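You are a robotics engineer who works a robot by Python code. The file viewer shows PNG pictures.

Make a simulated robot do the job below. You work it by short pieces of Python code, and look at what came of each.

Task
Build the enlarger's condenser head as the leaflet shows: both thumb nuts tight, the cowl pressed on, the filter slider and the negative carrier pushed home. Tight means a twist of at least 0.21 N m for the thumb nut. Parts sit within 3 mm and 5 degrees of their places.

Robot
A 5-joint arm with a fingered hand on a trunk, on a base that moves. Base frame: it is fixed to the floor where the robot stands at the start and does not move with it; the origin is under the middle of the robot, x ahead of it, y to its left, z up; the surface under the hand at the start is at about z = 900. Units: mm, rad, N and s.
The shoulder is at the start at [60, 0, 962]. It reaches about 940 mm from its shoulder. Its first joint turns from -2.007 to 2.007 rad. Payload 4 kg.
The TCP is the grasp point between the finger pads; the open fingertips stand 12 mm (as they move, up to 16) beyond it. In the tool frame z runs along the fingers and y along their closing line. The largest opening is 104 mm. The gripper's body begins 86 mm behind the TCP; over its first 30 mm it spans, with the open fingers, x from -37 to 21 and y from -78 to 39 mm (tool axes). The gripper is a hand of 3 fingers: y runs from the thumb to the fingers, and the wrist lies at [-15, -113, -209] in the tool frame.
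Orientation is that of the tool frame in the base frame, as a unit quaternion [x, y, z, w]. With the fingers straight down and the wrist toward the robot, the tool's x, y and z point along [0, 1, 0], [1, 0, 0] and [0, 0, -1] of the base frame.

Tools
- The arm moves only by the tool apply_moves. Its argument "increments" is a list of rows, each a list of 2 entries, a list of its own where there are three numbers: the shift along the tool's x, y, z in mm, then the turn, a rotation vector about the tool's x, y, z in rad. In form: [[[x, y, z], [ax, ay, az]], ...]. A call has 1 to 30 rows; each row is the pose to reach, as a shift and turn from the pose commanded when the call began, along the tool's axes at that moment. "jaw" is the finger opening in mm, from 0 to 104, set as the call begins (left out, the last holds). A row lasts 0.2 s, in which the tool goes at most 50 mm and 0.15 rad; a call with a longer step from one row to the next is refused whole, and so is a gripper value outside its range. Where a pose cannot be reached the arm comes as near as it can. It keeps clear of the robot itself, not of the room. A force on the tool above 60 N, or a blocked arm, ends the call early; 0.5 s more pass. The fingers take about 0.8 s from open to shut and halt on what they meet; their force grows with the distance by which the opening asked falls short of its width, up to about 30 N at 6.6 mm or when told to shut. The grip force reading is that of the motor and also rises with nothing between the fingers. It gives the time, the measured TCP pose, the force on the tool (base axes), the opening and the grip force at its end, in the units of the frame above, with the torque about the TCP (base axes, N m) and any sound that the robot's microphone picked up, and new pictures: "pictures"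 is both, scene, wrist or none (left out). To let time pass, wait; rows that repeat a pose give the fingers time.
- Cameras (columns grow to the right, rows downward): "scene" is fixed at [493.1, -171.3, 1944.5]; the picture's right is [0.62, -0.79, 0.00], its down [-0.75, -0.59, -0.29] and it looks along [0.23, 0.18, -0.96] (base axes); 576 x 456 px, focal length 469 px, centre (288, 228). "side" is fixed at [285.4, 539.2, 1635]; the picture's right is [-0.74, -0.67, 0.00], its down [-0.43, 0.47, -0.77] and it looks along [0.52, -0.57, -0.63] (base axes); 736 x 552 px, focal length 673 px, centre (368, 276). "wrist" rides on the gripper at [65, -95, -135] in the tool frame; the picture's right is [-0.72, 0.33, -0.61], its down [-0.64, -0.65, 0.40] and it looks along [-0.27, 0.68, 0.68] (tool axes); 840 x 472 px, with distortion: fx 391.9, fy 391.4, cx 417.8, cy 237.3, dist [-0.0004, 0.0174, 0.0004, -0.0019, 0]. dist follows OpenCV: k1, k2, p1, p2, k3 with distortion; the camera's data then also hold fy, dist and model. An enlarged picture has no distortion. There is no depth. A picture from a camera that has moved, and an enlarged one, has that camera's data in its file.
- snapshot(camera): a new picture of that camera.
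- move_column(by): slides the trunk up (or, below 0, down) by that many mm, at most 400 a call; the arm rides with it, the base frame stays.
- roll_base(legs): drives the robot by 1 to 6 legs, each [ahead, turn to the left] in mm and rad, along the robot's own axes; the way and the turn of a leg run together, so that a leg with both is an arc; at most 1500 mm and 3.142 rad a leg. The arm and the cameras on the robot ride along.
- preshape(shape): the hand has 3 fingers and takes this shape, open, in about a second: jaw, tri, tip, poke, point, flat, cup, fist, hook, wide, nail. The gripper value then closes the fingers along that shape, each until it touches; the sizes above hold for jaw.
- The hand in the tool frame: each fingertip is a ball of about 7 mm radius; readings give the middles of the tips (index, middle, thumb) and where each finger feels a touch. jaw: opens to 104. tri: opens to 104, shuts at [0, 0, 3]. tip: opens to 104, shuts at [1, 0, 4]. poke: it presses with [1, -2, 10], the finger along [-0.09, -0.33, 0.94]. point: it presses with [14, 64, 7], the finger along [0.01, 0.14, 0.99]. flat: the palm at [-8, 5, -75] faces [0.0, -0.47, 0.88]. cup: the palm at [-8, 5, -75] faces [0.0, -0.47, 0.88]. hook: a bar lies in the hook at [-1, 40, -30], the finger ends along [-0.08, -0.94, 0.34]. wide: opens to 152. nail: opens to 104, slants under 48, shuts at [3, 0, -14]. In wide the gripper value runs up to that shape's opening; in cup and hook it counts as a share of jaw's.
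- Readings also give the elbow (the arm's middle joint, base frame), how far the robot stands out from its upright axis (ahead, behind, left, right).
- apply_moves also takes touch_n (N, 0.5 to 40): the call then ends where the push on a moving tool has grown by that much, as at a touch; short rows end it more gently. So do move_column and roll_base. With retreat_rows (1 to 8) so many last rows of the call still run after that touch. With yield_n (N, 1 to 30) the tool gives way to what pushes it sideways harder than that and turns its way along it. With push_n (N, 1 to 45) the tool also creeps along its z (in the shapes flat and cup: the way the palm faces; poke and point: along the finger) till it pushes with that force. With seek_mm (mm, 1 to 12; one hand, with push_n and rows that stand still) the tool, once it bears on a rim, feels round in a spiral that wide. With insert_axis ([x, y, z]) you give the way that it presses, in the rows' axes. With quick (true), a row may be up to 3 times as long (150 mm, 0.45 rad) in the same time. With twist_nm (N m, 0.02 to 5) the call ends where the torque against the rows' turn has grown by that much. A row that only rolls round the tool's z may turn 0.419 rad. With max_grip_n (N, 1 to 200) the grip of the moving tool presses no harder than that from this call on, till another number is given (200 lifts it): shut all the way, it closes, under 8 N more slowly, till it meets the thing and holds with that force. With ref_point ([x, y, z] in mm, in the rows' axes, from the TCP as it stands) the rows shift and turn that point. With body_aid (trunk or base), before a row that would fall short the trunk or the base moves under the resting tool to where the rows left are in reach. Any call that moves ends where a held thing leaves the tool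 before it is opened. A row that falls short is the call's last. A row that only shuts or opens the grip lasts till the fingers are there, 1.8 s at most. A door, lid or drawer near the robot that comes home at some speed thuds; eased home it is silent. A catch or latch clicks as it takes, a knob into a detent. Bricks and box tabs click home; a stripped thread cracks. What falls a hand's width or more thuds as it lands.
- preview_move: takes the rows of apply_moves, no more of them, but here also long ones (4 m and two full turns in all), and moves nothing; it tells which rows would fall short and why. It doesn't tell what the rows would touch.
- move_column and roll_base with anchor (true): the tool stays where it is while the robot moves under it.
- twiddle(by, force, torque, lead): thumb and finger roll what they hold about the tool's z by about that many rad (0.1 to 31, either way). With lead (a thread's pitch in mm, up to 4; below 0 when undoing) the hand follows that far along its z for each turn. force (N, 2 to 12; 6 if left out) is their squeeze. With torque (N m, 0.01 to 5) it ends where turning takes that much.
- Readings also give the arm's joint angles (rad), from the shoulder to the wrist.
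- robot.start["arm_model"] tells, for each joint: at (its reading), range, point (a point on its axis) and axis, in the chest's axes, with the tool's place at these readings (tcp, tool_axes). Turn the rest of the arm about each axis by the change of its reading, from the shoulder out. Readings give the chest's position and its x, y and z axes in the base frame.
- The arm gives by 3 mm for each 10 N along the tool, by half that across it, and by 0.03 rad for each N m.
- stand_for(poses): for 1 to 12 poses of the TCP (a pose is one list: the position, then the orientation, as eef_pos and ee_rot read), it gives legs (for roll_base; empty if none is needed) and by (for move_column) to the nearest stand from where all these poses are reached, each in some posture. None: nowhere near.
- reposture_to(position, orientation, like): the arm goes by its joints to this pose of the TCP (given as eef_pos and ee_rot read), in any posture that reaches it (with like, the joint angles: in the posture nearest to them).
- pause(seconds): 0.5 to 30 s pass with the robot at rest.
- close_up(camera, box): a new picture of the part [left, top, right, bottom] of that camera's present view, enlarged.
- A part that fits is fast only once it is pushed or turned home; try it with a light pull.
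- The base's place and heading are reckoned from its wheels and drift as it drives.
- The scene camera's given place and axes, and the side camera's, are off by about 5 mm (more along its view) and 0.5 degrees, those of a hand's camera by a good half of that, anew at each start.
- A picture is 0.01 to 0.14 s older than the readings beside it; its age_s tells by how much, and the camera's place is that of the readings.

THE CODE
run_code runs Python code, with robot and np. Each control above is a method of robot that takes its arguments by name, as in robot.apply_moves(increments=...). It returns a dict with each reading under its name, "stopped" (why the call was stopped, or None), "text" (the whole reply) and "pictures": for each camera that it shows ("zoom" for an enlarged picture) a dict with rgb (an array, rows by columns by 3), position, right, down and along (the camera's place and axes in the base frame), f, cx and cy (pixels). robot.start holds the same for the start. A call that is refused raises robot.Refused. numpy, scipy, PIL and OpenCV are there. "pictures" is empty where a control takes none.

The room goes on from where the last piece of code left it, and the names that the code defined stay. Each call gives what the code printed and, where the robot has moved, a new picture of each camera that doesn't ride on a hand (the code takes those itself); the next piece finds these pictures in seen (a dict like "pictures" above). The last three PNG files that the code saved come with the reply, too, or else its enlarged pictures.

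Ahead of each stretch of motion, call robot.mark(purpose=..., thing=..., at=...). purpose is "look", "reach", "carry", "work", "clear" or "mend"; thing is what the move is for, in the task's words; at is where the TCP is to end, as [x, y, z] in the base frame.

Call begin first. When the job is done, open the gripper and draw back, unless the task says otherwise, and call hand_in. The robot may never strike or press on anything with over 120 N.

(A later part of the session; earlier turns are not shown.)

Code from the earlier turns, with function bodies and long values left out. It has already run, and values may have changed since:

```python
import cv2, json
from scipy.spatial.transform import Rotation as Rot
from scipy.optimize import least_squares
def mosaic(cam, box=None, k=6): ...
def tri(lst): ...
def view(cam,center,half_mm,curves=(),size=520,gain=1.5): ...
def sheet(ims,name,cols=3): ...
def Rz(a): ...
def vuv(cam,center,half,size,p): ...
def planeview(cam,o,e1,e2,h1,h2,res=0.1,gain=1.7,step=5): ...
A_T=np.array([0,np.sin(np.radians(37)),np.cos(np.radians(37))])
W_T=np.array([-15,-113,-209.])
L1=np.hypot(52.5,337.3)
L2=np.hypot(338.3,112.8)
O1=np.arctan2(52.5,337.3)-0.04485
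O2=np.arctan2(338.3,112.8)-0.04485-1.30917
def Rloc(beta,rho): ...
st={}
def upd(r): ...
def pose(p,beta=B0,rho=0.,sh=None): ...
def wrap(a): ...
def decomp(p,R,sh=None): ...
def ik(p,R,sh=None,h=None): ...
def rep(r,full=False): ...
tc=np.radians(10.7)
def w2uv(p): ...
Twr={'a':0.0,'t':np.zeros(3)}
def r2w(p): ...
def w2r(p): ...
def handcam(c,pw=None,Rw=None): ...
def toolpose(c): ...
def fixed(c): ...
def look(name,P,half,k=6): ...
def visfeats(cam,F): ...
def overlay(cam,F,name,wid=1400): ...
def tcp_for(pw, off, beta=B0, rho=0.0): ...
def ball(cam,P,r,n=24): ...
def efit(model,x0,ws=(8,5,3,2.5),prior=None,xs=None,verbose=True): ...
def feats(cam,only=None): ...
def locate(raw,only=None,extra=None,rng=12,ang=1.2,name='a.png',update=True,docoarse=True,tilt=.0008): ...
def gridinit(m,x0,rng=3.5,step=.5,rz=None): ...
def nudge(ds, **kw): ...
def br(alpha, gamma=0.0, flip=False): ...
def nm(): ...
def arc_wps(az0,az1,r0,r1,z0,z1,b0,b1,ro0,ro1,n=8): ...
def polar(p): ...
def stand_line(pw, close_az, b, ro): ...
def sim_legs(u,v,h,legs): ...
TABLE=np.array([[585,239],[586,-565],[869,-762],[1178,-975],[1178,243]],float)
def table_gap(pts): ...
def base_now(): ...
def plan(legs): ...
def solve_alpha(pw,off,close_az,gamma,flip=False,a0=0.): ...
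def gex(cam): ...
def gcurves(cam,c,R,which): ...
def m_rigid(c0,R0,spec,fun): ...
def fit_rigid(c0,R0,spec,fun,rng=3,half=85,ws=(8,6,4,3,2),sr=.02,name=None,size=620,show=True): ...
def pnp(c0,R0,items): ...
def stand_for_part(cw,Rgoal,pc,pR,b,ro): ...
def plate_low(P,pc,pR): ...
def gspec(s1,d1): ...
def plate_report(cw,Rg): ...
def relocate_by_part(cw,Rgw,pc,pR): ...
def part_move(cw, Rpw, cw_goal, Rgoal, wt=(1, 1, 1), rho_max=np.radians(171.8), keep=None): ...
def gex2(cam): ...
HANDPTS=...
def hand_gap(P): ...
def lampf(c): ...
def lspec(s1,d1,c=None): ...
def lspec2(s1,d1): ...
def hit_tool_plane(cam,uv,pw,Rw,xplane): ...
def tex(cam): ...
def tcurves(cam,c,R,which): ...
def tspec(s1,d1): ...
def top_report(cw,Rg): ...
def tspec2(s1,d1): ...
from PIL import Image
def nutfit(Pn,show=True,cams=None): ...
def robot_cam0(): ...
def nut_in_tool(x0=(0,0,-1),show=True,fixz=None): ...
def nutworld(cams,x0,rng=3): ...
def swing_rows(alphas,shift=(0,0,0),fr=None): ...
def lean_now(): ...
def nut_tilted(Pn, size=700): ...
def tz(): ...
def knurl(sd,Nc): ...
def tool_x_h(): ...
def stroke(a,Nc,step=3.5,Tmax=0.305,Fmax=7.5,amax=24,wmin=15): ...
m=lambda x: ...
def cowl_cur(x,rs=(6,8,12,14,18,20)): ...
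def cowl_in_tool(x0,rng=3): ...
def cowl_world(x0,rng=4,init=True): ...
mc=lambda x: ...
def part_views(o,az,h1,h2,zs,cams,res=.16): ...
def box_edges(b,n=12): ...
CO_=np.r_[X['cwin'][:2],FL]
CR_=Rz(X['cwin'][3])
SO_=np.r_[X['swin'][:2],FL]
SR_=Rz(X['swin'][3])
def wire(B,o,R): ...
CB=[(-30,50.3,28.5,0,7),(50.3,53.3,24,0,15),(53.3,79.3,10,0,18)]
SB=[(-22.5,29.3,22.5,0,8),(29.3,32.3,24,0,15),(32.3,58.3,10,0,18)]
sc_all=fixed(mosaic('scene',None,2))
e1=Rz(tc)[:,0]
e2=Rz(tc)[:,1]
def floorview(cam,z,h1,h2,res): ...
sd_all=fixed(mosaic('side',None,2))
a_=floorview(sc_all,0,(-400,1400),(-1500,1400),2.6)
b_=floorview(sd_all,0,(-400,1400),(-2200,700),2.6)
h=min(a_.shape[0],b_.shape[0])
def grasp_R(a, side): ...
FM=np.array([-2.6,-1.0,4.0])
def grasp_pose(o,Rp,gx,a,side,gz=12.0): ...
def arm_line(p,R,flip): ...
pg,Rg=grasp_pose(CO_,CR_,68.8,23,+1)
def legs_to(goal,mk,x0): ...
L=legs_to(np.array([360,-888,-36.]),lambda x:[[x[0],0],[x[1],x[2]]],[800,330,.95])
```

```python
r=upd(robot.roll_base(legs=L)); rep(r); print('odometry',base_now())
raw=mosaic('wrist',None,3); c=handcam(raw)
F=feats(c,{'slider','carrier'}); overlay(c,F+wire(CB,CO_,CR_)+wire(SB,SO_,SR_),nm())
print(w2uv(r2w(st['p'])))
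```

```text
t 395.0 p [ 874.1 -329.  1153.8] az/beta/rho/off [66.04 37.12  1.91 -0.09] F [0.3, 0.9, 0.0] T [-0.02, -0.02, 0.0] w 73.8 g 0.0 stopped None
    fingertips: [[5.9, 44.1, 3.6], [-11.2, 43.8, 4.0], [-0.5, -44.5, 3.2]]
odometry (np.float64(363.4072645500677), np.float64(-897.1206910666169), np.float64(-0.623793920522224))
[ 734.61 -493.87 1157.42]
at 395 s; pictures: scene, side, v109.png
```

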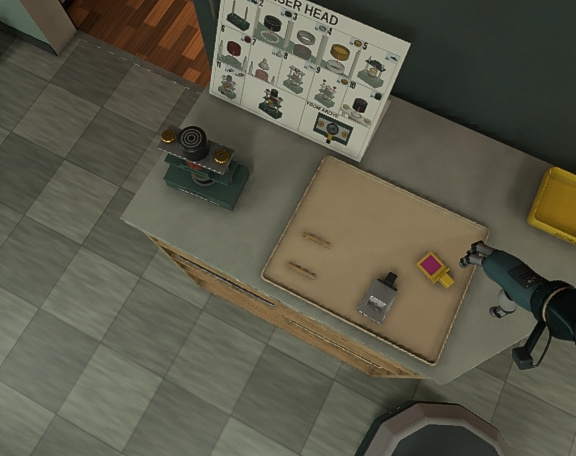

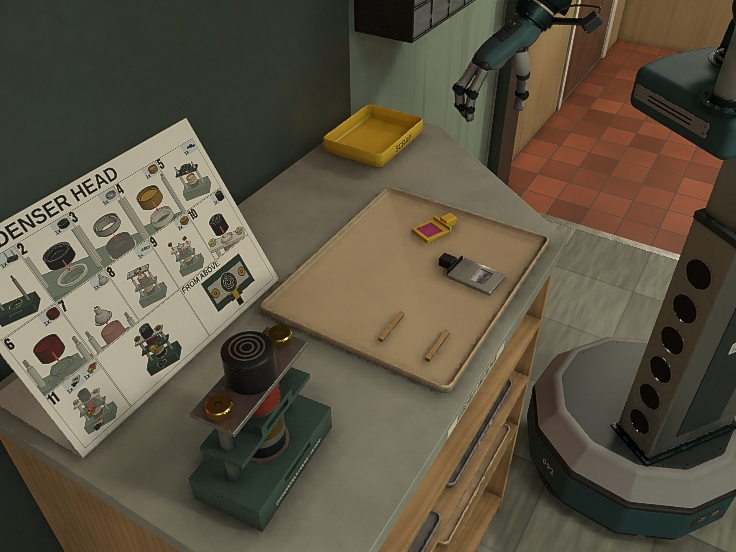

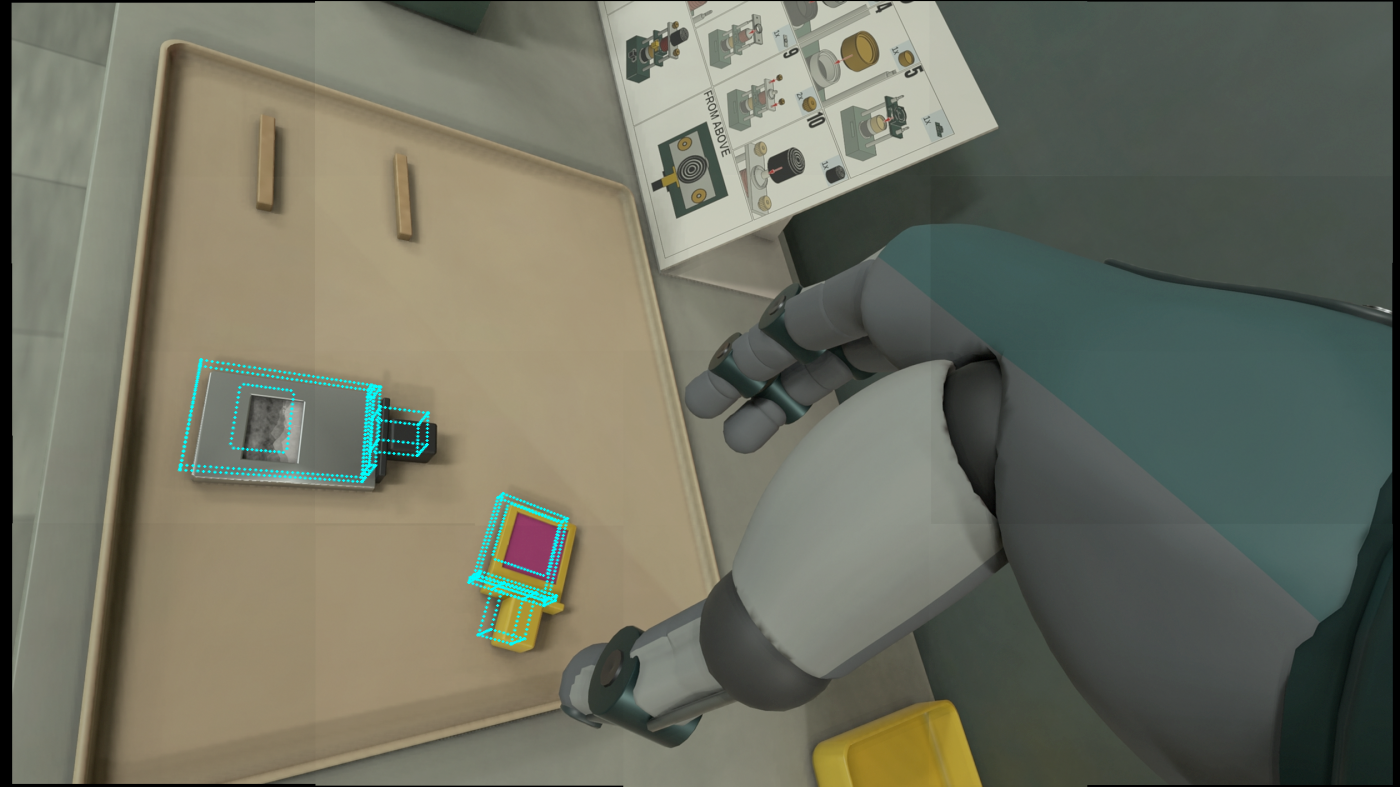

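```python
c=locate(raw,only={'slider','carrier'},rng=14,ang=2.1,name=nm()); print(base_now(),np.degrees(base_now()[2]))
SC_A=look('scene',[715,240,1000],150); SD_A=look('side',[715,240,1000],150)
sheet([view(cc,[700,238,985],110,[],700,2.0) for cc in (SC_A,SD_A)],nm(),2)
pg,Rg=grasp_pose(CO_,CR_,68.8,23,+1); w,az=arm_line(pg,Rg,True)
shg=w[:2]-652*np.array([np.cos(az),np.sin(az)]); shg=w2uv(shg)[:2]; print('shoulder goal',shg)
def res(x):
    e=sim_legs(*base_now(),[[x[0],x[1]]])[-1]; return e[:2]+60*np.array([np.cos(e[2]),np.sin(e[2])])-shg
x=least_squares(res,[90,1.6]).x; L=[[round(x[0],1),round(x[1],4)]]; print(L); plan(L)
```

```text
coarse score 5.81 (median 2.37) a -0.30 d 6.0 -6.0 2.0
  med res 0.13 px n 109 inl 0.92
  tool in world [ 806.82 -344.57 1158.5 ] minus predicted [-6.71  4.33  1.08] rot world/robot deg [ 0.   0.  -3.4]
(np.float64(357.2842043576768), np.float64(-891.3138460219413), np.float64(-0.6246246135849203)) -35.788354138405836
shoulder goal [ 473.35 -819.76]
[[np.float64(100.3), np.float64(1.6849)]]
end [ 444.04 -872.11] 60.7 shoulder [ 473.36 -819.76] gap 46
at 395 s; pictures: v110.png, v111.png
```

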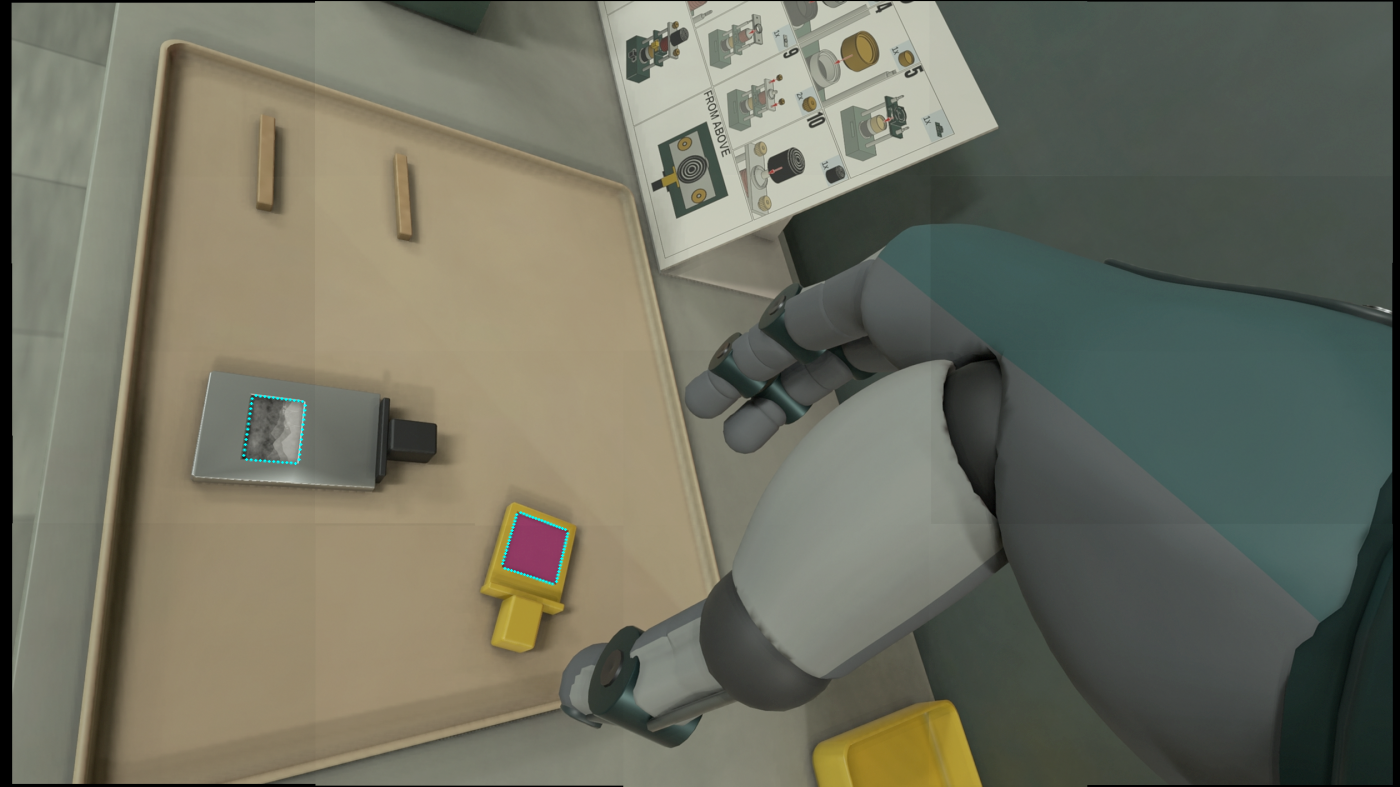

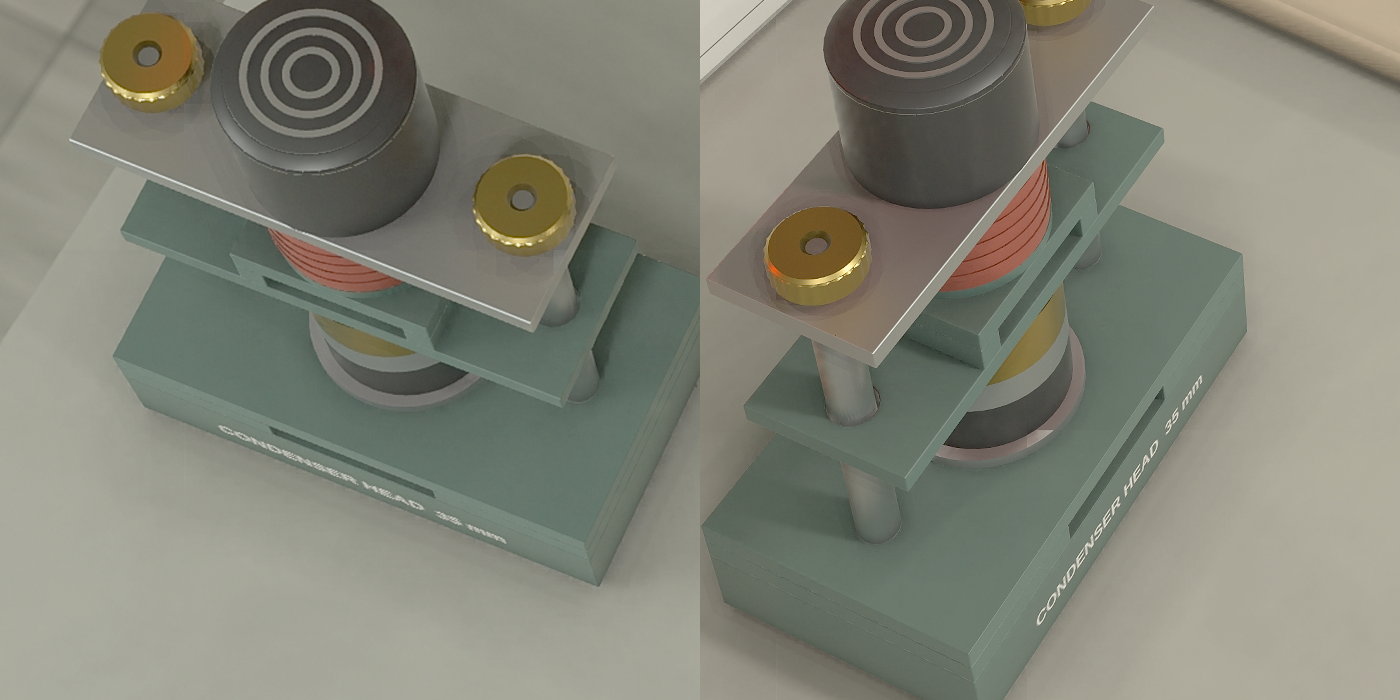

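```python
L=[[float(L[0][0]),float(L[0][1])]]
try:
    r=upd(robot.roll_base(legs=L,anchor=True)); rep(r,True)
except robot.Refused as e: print('refused',e)
print(base_now(),np.degrees(base_now()[2]))
```

```text
time_s: 397.4
eef_pos: [876.7, -330.0, 1153.5]
ee_rot: [0.221, 0.975, 0.004, -0.014]
ft_force: [0.4, 0.1, -0.3]
torque: [-0.02, 0.01, 0.02]
gripper_width: 73.8
grip_force: 0.0
shape: jaw
fingertips: [[5.9, 44.1, 3.6], [-11.2, 43.8, 4.0], [-0.5, -44.5, 3.2]]
joint angles: [-1.353, 0.267, 0.0, 2.023, 0.0, 0.202, 0.047]
elbow: [732.7, -711.5, 1567.0]
trunk travel left (down, up): [-763.0, 227.0]
robot x, y, heading: [623.6, -815.0, -0.194]
stands out: [286.0, 286.0, 591.0, 326.0]
chest position: [623.9, -814.7, 1250.0]
chest axes: [[0.9817, -0.1904, -0.0001], [0.1904, 0.9817, -0.0001], [0.0001, 0.0001, 1.0]]
cut short: leg 1
(np.float64(367.85106428975934), np.float64(-898.5042195293295), np.float64(-0.4376202929530327)) -25.073795815487454
at 397 s; pictures: scene, side
```

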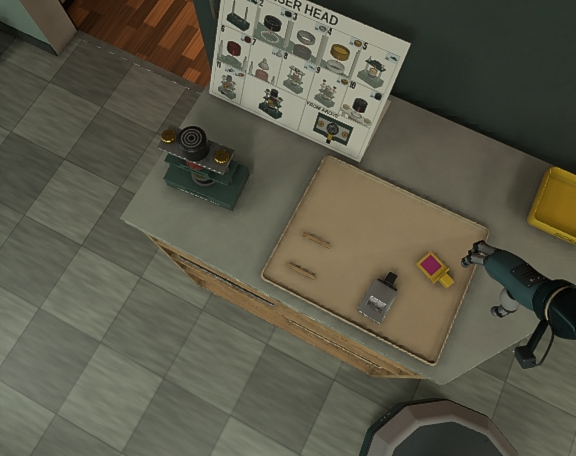

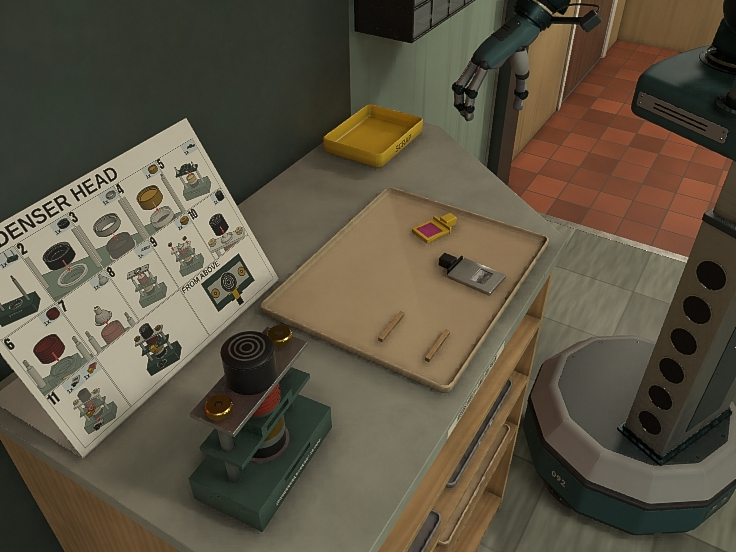

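```python
x=least_squares(res,[90,1.5]).x; L=[[round(float(x[0]),1),round(float(x[1]),4)]]; print(L); plan(L)
r=upd(robot.roll_base(legs=L)); rep(r); print(base_now(),np.degrees(base_now()[2]),'shoulder',w2uv(r2w(st['sh'])))
off=FM; pw=CO_+CR_@[68.8,0,12]; close_az=np.arctan2(Rg[1,1],Rg[0,1])
al=solve_alpha(pw,FM,close_az,0,flip=True,a0=-23); b,ro=br(al,0,True); print(al,np.degrees([b,ro]))
tg=tcp_for(pw,FM,b,ro); Rt=pose(tg,b,ro); print(ik(tg,Rt)); print((Rz(Twr['a'])@Rt).round(2),Rg.round(2))
print(st['joint angles'])
```

```text
[[89.9, 1.5191]]
end [ 445.17 -872.72] 62.0 shoulder [ 473.37 -819.76] gap 44
t 401.6 p [ 217.  -495.9 1153.9] az/beta/rho/off [154.5   36.96   2.78  -0.03] F [0.8, -0.2, 0.7] T [0.01, 0.02, 0.03] w 73.8 g 0.1 stopped None
    fingertips: [[5.9, 44.1, 3.6], [-11.2, 43.8, 4.0], [-0.5, -44.5, 3.2]]
(np.float64(443.74706915940357), np.float64(-869.7237323057445), np.float64(1.0955344182869462)) 62.769498479161776 shoulder [ 471.2  -816.38 1255.08]
-23.46593958774642 [-42.9 144.2]
(array([0.09, 1.34, 0.84, 1.71, 2.52]), np.float64(664.2455961203607), np.float64(-7.177493134294744e-17))
[[ 0.91  0.1  -0.4 ]
 [ 0.1  -0.99 -0.04]
 [-0.4   0.   -0.92]] [[ 0.92  0.1  -0.39]
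 [ 0.1  -0.99 -0.04]
 [-0.39  0.   -0.92]]
[-1.353, 0.269, 0.0, 2.023, 0.0, 0.202, 0.047]
at 402 s; pictures: scene, side
```

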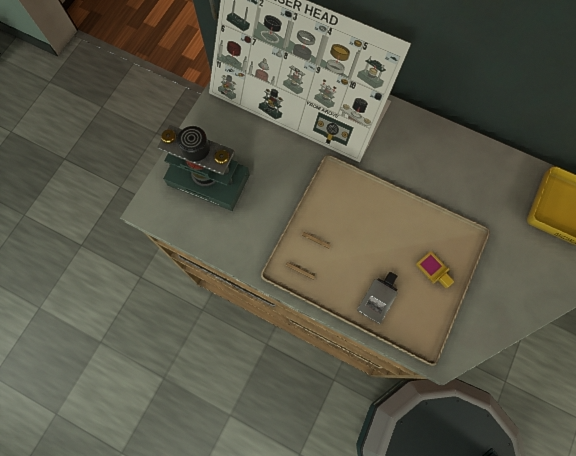

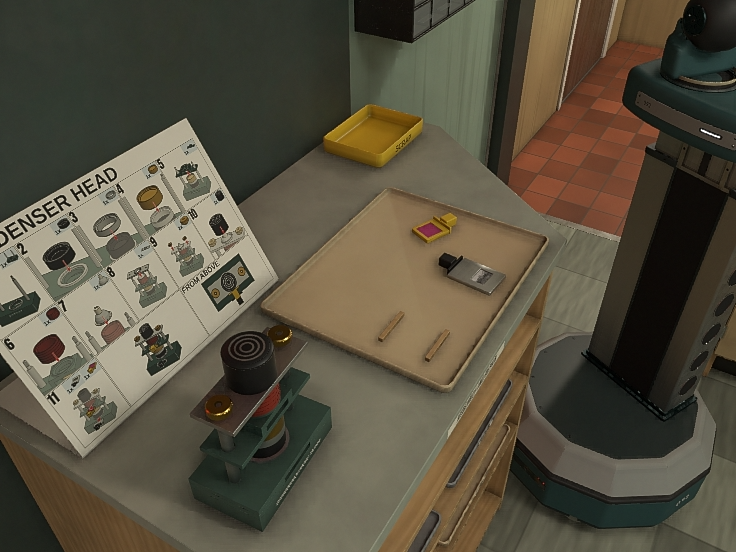

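```python
hv=tg+[0,0,70]; Rh=pose(hv,b,ro); J1=ik(hv,Rh)[0]; J0=ik(st['p'],st['R'])[0]; print(J0,J1)
def fk(J):
    az=st['h']-J[0]; a1=J[1]+O1; a2=J[1]+J[2]+O2; r_=L1*np.sin(a1)+L2*np.sin(a2); z=L1*np.cos(a1)+L2*np.cos(a2)
    w=st['sh']+[r_*np.cos(az),r_*np.sin(az),z]; R=Rz(az)@Rloc(np.pi-J[1]-J[2]-J[3],J[4]); return w-R@W_T,R
P=[fk(J0+(J1-J0)*t) for t in np.linspace(0,1,13)]
print(np.array([np.r_[w2uv(r2w(p)),min(r2w(p+R@h)[2] for h in HANDPTS)] for p,R in P]).round(0))
like=[J1[0],J1[1],0,J1[2],0,J1[3],J1[4]]
r=upd(robot.reposture_to(position=hv.round(1).tolist(),orientation=Rot.from_matrix(Rh).as_quat().round(5).tolist(),like=[round(float(v),3) for v in like])); rep(r); print(st['joint angles'],st['chest position'])
raw=mosaic('wrist',None,3); c=handcam(raw)
overlay(c,feats(c,{'slider','carrier'})+wire(CB,CO_,CR_)+wire(SB,SO_,SR_),nm())
```

```text
[-1.35  0.27  2.02  0.21  0.05] [0.09 1.19 0.93 1.77 2.52]
[[  51. -490. 1159. 1147.]
 [  84. -443. 1142. 1124.]
 [ 125. -398. 1127. 1102.]
 [ 171. -358. 1112. 1082.]
 [ 225. -323. 1098. 1063.]
 [ 283. -295. 1083. 1046.]
 [ 348. -275. 1069. 1030.]
 [ 415. -264. 1054. 1015.]
 [ 485. -264. 1040. 1003.]
 [ 555. -275. 1026.  993.]
 [ 623. -298. 1014.  987.]
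 [ 686. -331. 1004.  983.]
 [ 743. -375.  996.  983.]]
t 404.6 p [ 861.5 -214.8  991.5] az/beta/rho/off [ 71.43 -43.1  144.06  -0.03] F [-0.5, -0.6, -0.3] T [0.01, -0.01, -0.01] w 73.8 g 0.0 stopped None
    fingertips: [[5.9, 44.1, 3.6], [-11.2, 43.8, 4.0], [-0.5, -44.5, 3.2]]
[0.094, 1.197, 0.0, 0.915, 0.0, 1.782, 2.515] [690.5, -768.7, 1250.4]
at 405 s; pictures: scene, side, v112.png
```

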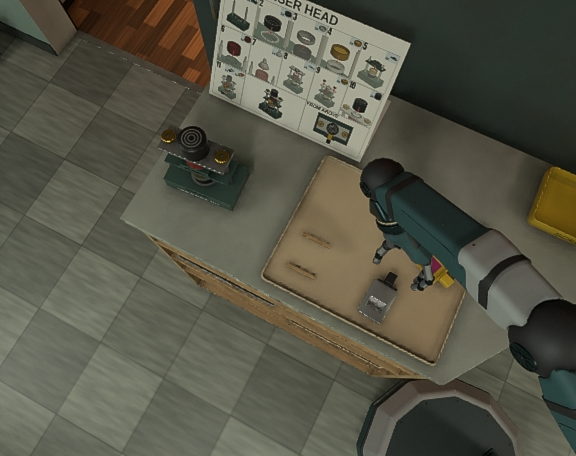

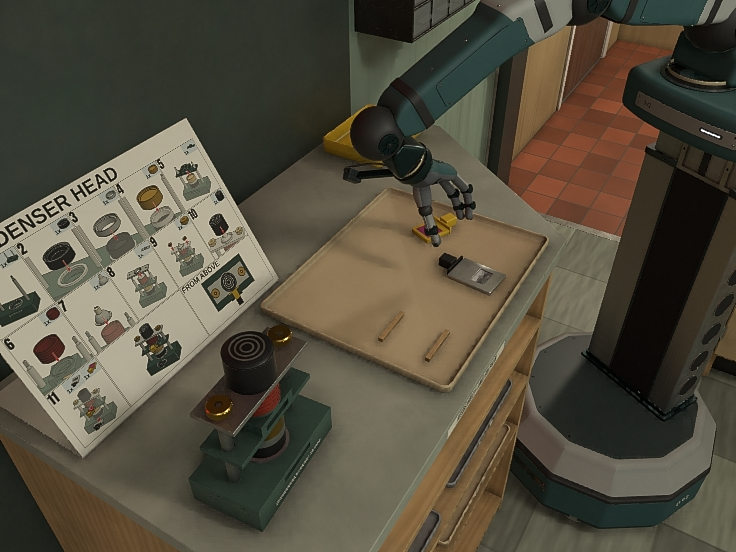

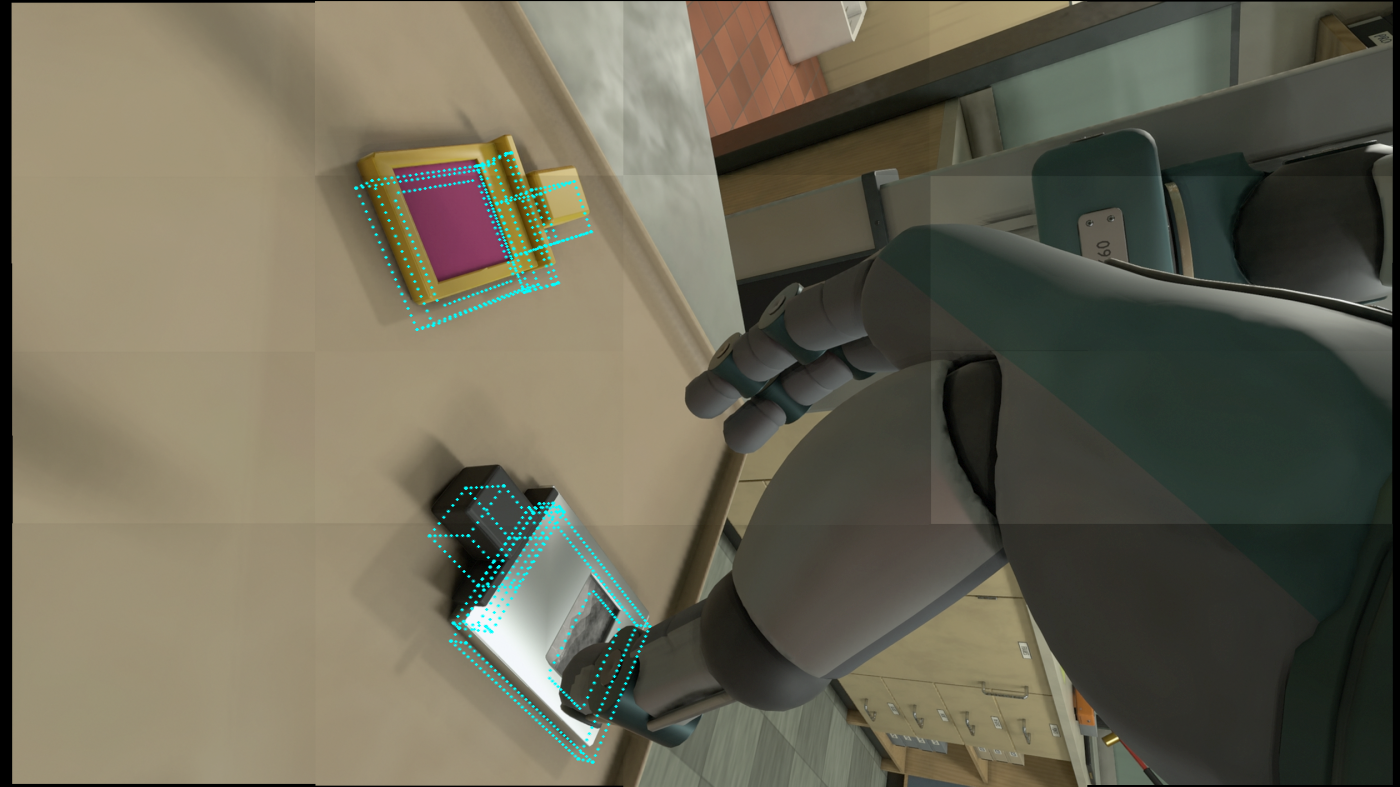

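```python
def box_sil(cpos,B,bev,step=1.5):
    # outline curves of a union of rounded boxes, in the part frame, seen from cpos
    out=[]
    for ib,(b,rv) in enumerate(zip(B,bev)):
        lo=np.array([b[0],-b[2],b[3]],float); hi=np.array([b[1],b[2],b[4]],float)
        for k in range(3):
            i,j=[q for q in range(3) if q!=k]
            for si in (0,1):
                for sj in (0,1):
                    pi_=(lo,hi)[si][i]; pj=(lo,hi)[sj][j]; ni=2*si-1; nj=2*sj-1
                    di=(cpos[i]-pi_)*ni; dj=(cpos[j]-pj)*nj
                    if (di>0)==(dj>0): continue
                    n=np.array([abs(dj),abs(di)]); n/=np.linalg.norm(n)
                    Ln=hi[k]-lo[k]-2*rv-1.5
                    if Ln<3: continue
                    m_=max(6,int(Ln/step)); P=np.zeros((m_,3)); P[:,k]=np.linspace(lo[k]+rv+.75,hi[k]-rv-.75,m_)
                    P[:,i]=pi_-ni*rv*(1-n[0]); P[:,j]=pj-nj*rv*(1-n[1])
                    vis=np.ones(m_,bool)
                    for jb,b2 in enumerate(B):
                        if jb==ib: continue
                        l2=np.array([b2[0],-b2[2],b2[3]])-.4; h2=np.array([b2[1],b2[2],b2[4]])+.4
                        d=cpos-P; t1=(l2-P)/d; t2=(h2-P)/d
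                        tn=np.minimum(t1,t2).max(1); tf=np.maximum(t1,t2).min(1)
                        vis&=~(tn<tf)   # anything in front of or behind the edge spoils its contrast
                    idx=np.where(vis)[0]
                    for run in np.split(idx,np.where(np.diff(idx)>1)[0]+1):
                        if len(run)>=5: out.append(P[run])
    return out
def win_curves(wx,wy,z):
    c=np.array([[-wx,-wy,z],[wx,-wy,z],[wx,wy,z],[-wx,wy,z]]); return [np.linspace(c[i]*[.9,.9,1]+(c[i]-c[(i+1)%4])*0 if False else c[i]+(c[(i+1)%4]-c[i])*.08,c[i]+(c[(i+1)%4]-c[i])*.92,14) for i in range(4)]
PART={'c':(CB,(0.6,0.8,1.8),(12.1,17.93,7.1)),'s':(SB,(1.0,0.8,1.8),(17.9,17.9,8.3))}
def part_curves(cam,k,o,R,win=True):
    B,bev,w=PART[k]; cp=R.T@(cam.pos-o); C=box_sil(cp,B,bev)+(win_curves(*w) if win else [])
    return [P@R.T+o for P in C]
c=locate(raw,only=set(),extra=lambda c:part_curves(c,'c',CO_,CR_)+part_curves(c,'s',SO_,SR_),rng=12,ang=1.5,name=nm())
print(base_now())
al=solve_alpha(pw,FM,close_az,0,flip=True,a0=-23); b,ro=br(al,0,True); print(al,np.degrees([b,ro]))
```

```text
coarse score 5.38 (median 2.49) a -0.60 d 7.0 -3.0 2.0
  med res 0.74 px n 355 inl 0.59
  tool in world [ 793.98 -227.48  993.98] minus predicted [-7.03  2.34 -2.22] rot world/robot deg [ 0.02 -0.02 -2.82]
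(np.float64(442.18671334687383), np.float64(-869.5151678006197), np.float64(1.1056234111109842))
-23.729241589204996 [-43.02 143.85]
at 405 s; pictures: v113.png
```

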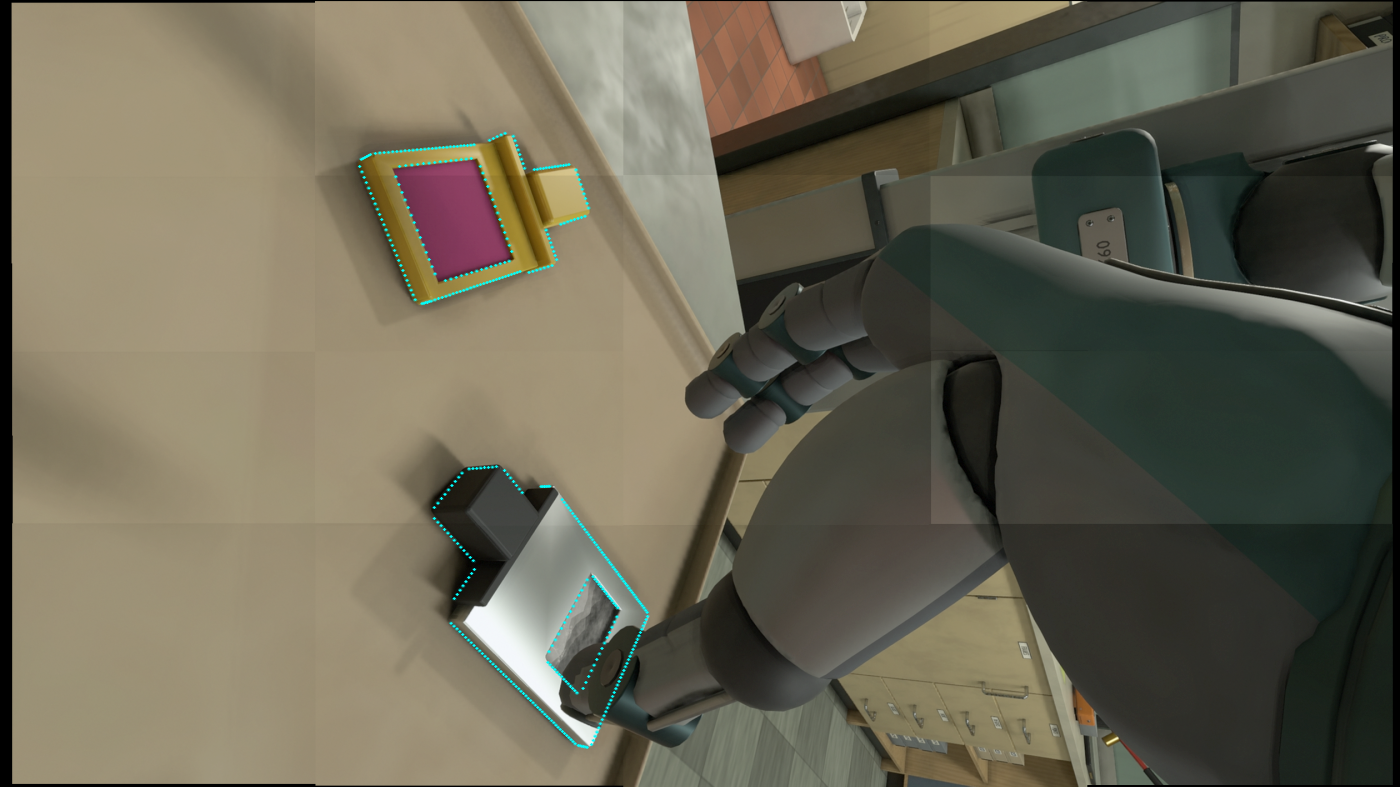

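```python
def to_pose_delta(tg,b,ro):
    az,b0,r0,_=decomp(st['p'],st['R']); return np.r_[r2w(tg)-r2w(st['p']),b-b0,wrap(ro-r0)]
tg=tcp_for(CO_+CR_@[70.3,0,15.0],FM,b,ro); d=to_pose_delta(tg,b,ro); print(d)
nudge([d*[.5,.5,.18,.5,.5],d*[.9,.9,.48,.9,.9],d*[1,1,.76,1,1],d*[1,1,.93,1,1],d],touch_n=3,jaw=38)
raw=mosaic('wrist',[200,0,560,400],6)
c=locate(raw,only=set(),extra=lambda c:part_curves(c,'c',CO_,CR_,False)+part_curves(c,'s',SO_,SR_),rng=4,ang=.6,name=None)
def tips_in_part(o,Rp,tips=None):
    T=np.array(st['fingertips'] if tips is None else tips,float); return (np.array([r2w(st['p']+st['R']@t) for t in T])-o)@Rp
print(tips_in_part(CO_,CR_).round(1)); print('tool axes in part',(CR_.T@Rz(Twr['a'])@st['R']).round(3))
Hc=CO_+CR_@[66,0,10]; sd=look('side',Hc,50); sc=look('scene',Hc,50)
tb=lambda cc:[ball(cc,r2w(st['p']+st['R']@t),6.3) for t in np.array(st['fingertips'])]
sheet([view(cc,Hc,45,part_curves(cc,'c',CO_,CR_,False)+tb(cc),680,2.0) for cc in (c,sd,sc)],nm(),2)
```

```text
[  7.47  -2.56 -65.36   0.    -0.  ]
t 407.7 p [ 868.8 -217.6  923.5] az/beta/rho/off [ 70.65 -42.7  144.01  -0.17] F [0.1, 0.3, 0.0] T [-0.04, -0.01, 0.01] w 37.9 g 0.1 stopped None
    fingertips: [[6.0, 25.7, 3.8], [-10.7, 26.1, 4.3], [0.5, -27.3, 2.9]]
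    joints allow a turn about the tool's z of: [0.0, 0.0]
  coarse score 4.08 (median 2.58) a 0.00 d 1.0 -1.0 -2.0
  med res 0.80 px n 155 inl 0.57
  tool in world [ 800.19 -231.11  926.95] minus predicted [-0.94 -0.48  0.97] rot world/robot deg [ 0.05  0.05 -2.92]
[[ 76.9 -27.6  10. ]
 [ 61.3 -28.   16.2]
 [ 72.3  25.4  13.2]]
tool axes in part [[ 0.92 -0.   -0.4 ]
 [-0.   -1.    0.  ]
 [-0.4  -0.   -0.92]]
at 408 s; pictures: scene, side, v114.png
```

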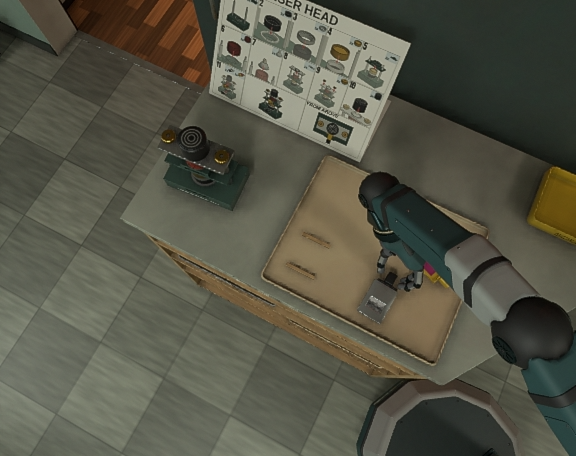

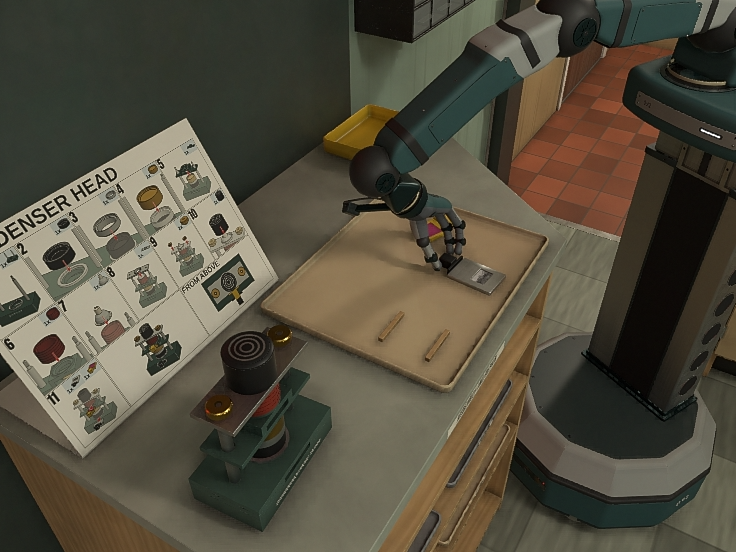

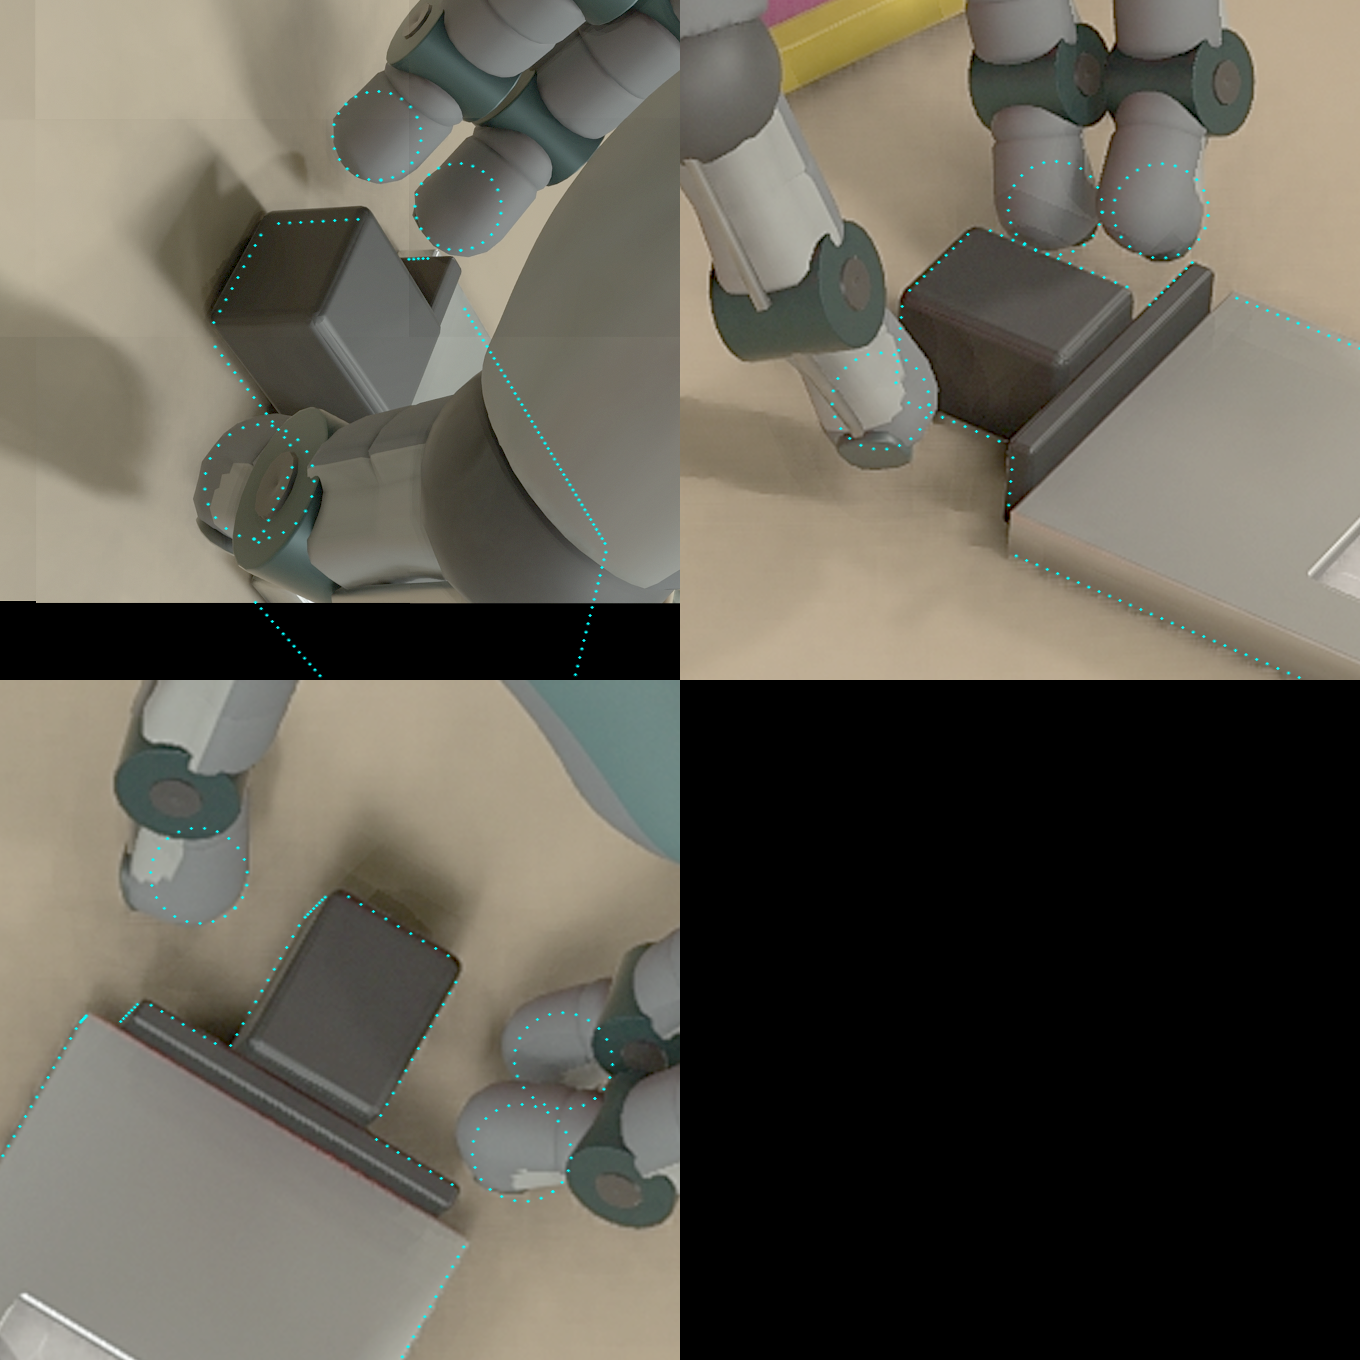

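```python
Rw=Rz(Twr['a'])@st['R']; tipsT=np.array(st['fingertips'])
def model(x):
    p=r2w(st['p'])+x[:3]; cw_=handcam(raw,p,Rw); o=[]
    Hs=[P@CR_.T+CO_ for P in box_sil(CR_.T@(cw_.pos-CO_),[CB[2]],[1.8])]
    for P in Hs:
        Pl=(P-CO_)@CR_
        k=(Pl[:,0]>66)&((Pl[:,1]<6)|(Pl[:,0]>77))|((Pl[:,1]<0)&(Pl[:,0]>60))
        if k.sum()>=5: o.append((cw_,P[k]))
    o+=[(cw_,P) for P in visfeats(cw_,part_curves(cw_,'s',SO_,SR_)) if (cw_.proj(P)[:,0]>1230).all()]
    return o
M0=model(np.zeros(3)); Ps=[P for _,P in M0]
m=lambda x:[(cc,P) for cc in [handcam(raw,r2w(st['p'])+x[:3],Rw)] for P in Ps]
x=gridinit(m,[0,0,0],3,.5); x=efit(m,x,ws=(8,5,3)); print('wrist shift',x,'in part',CR_.T@x)
cw_=m(x)[0][0]; overlay(cw_,Ps,nm())
# fingertips from the fixed cameras
for nme,ps,pc_ in [('index',(368,200),(552,365)),('middle',(471,207),(511,458))]:
    q=tri([(sd,vuv(sd,Hc,45,680,ps)),(sc,vuv(sc,Hc,45,680,pc_))]); print(nme,(CR_.T@(q-CO_)).round(1))
print((tips_in_part(CO_,CR_)+CR_.T@x).round(1))
```

```text
med res 0.50 px n 159 inl 0.67
wrist shift [-0.08 -1.47 -1.25] in part [-0.23 -1.46 -1.25]
index [ 76.9 -25.2  12.9]
middle [ 61.7 -25.8  18. ]
[[ 76.6 -29.1   8.8]
 [ 61.1 -29.5  14.9]
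 [ 72.1  23.9  11.9]]
at 408 s; pictures: v115.png
```

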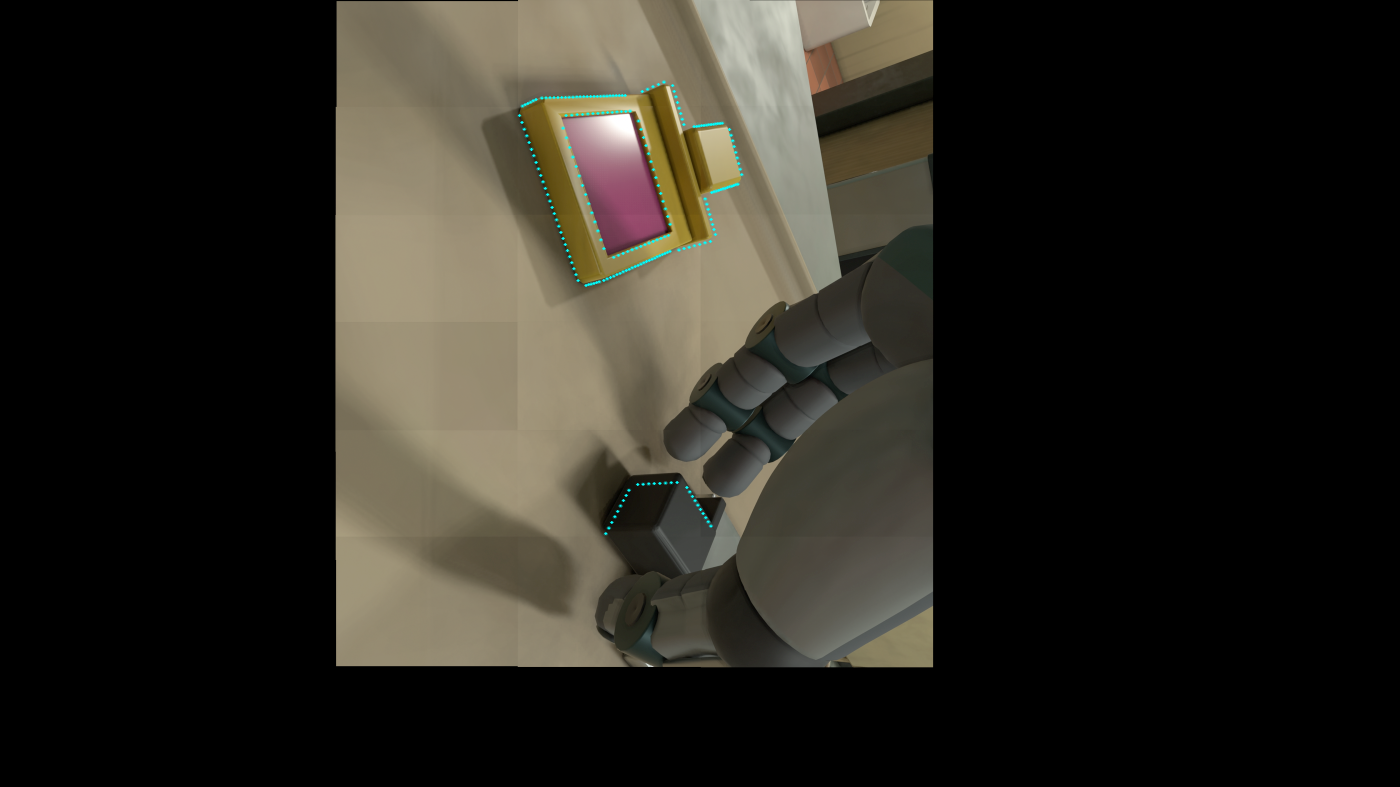

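```python
c0=handcam(raw,r2w(st['p'])+CR_@[0.2,2.3,2.0],Rw)
Ph=Ps[:3] if False else [P for P in Ps if np.linalg.norm(P.mean(0)-Hc)<30]; Pq=[P for P in Ps if np.linalg.norm(P.mean(0)-Hc)>=30]
mh=lambda x:[(c0.moved(x[:3],np.zeros(3)),P) for P in Ph]
x=efit(mh,[0,0,0],ws=(14,8,5,3),prior=lambda x:x*1.); print('handle only',CR_.T@x)
m=lambda x:[(cc,P) for cc in [c0.moved(x[:3],x[3:])] for P in Ph+Ph+Ph+Pq]
x=efit(m,np.r_[x,0,0,0],ws=(24,14,8,5,3),prior=lambda x:np.r_[x[:3]/1.5,x[3:]/.004],xs=[1,1,1,.003,.003,.003]); print(CR_.T@x[:3],np.degrees(x[3:]))
cf=c0.moved(x[:3],x[3:]); pw_,Rw_=toolpose(cf); print(((pw_+tipsT@Rw_.T-CO_)@CR_).round(1)); print((CR_.T@Rw_).round(3), np.degrees(Rot.from_matrix(CR_.T@Rw_@grasp_R(23.7,1).T).as_rotvec()))
tb2=[ball(cf,pw_+Rw_@t,6.3) for t in tipsT]
sheet([view(cf,Hc,40,part_curves(cf,'c',CO_,CR_,False)+tb2,680,2.0),view(cf,SO_+SR_@[15,0,8],45,Pq,680,1.5)]+[view(cc,Hc,40,[ball(cc,pw_+Rw_@t,6.3) for t in tipsT],680,2.0) for cc in (sd,sc)],nm(),2)
```

```text
med res 0.18 px n 27 inl 0.96
handle only [0.41 0.77 0.08]
  med res 0.57 px n 259 inl 0.64
[ 0.75 -0.49  3.16] [ 0.94 -0.29 -0.17]
[[ 78.2 -23.9  12.6]
 [ 62.6 -24.3  18.6]
 [ 73.7  29.1  16.5]]
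[[ 0.92 -0.01 -0.39]
 [ 0.   -1.    0.02]
 [-0.39 -0.02 -0.92]] [ 1.08 -0.71 -0.31]
at 408 s; pictures: v116.png
```

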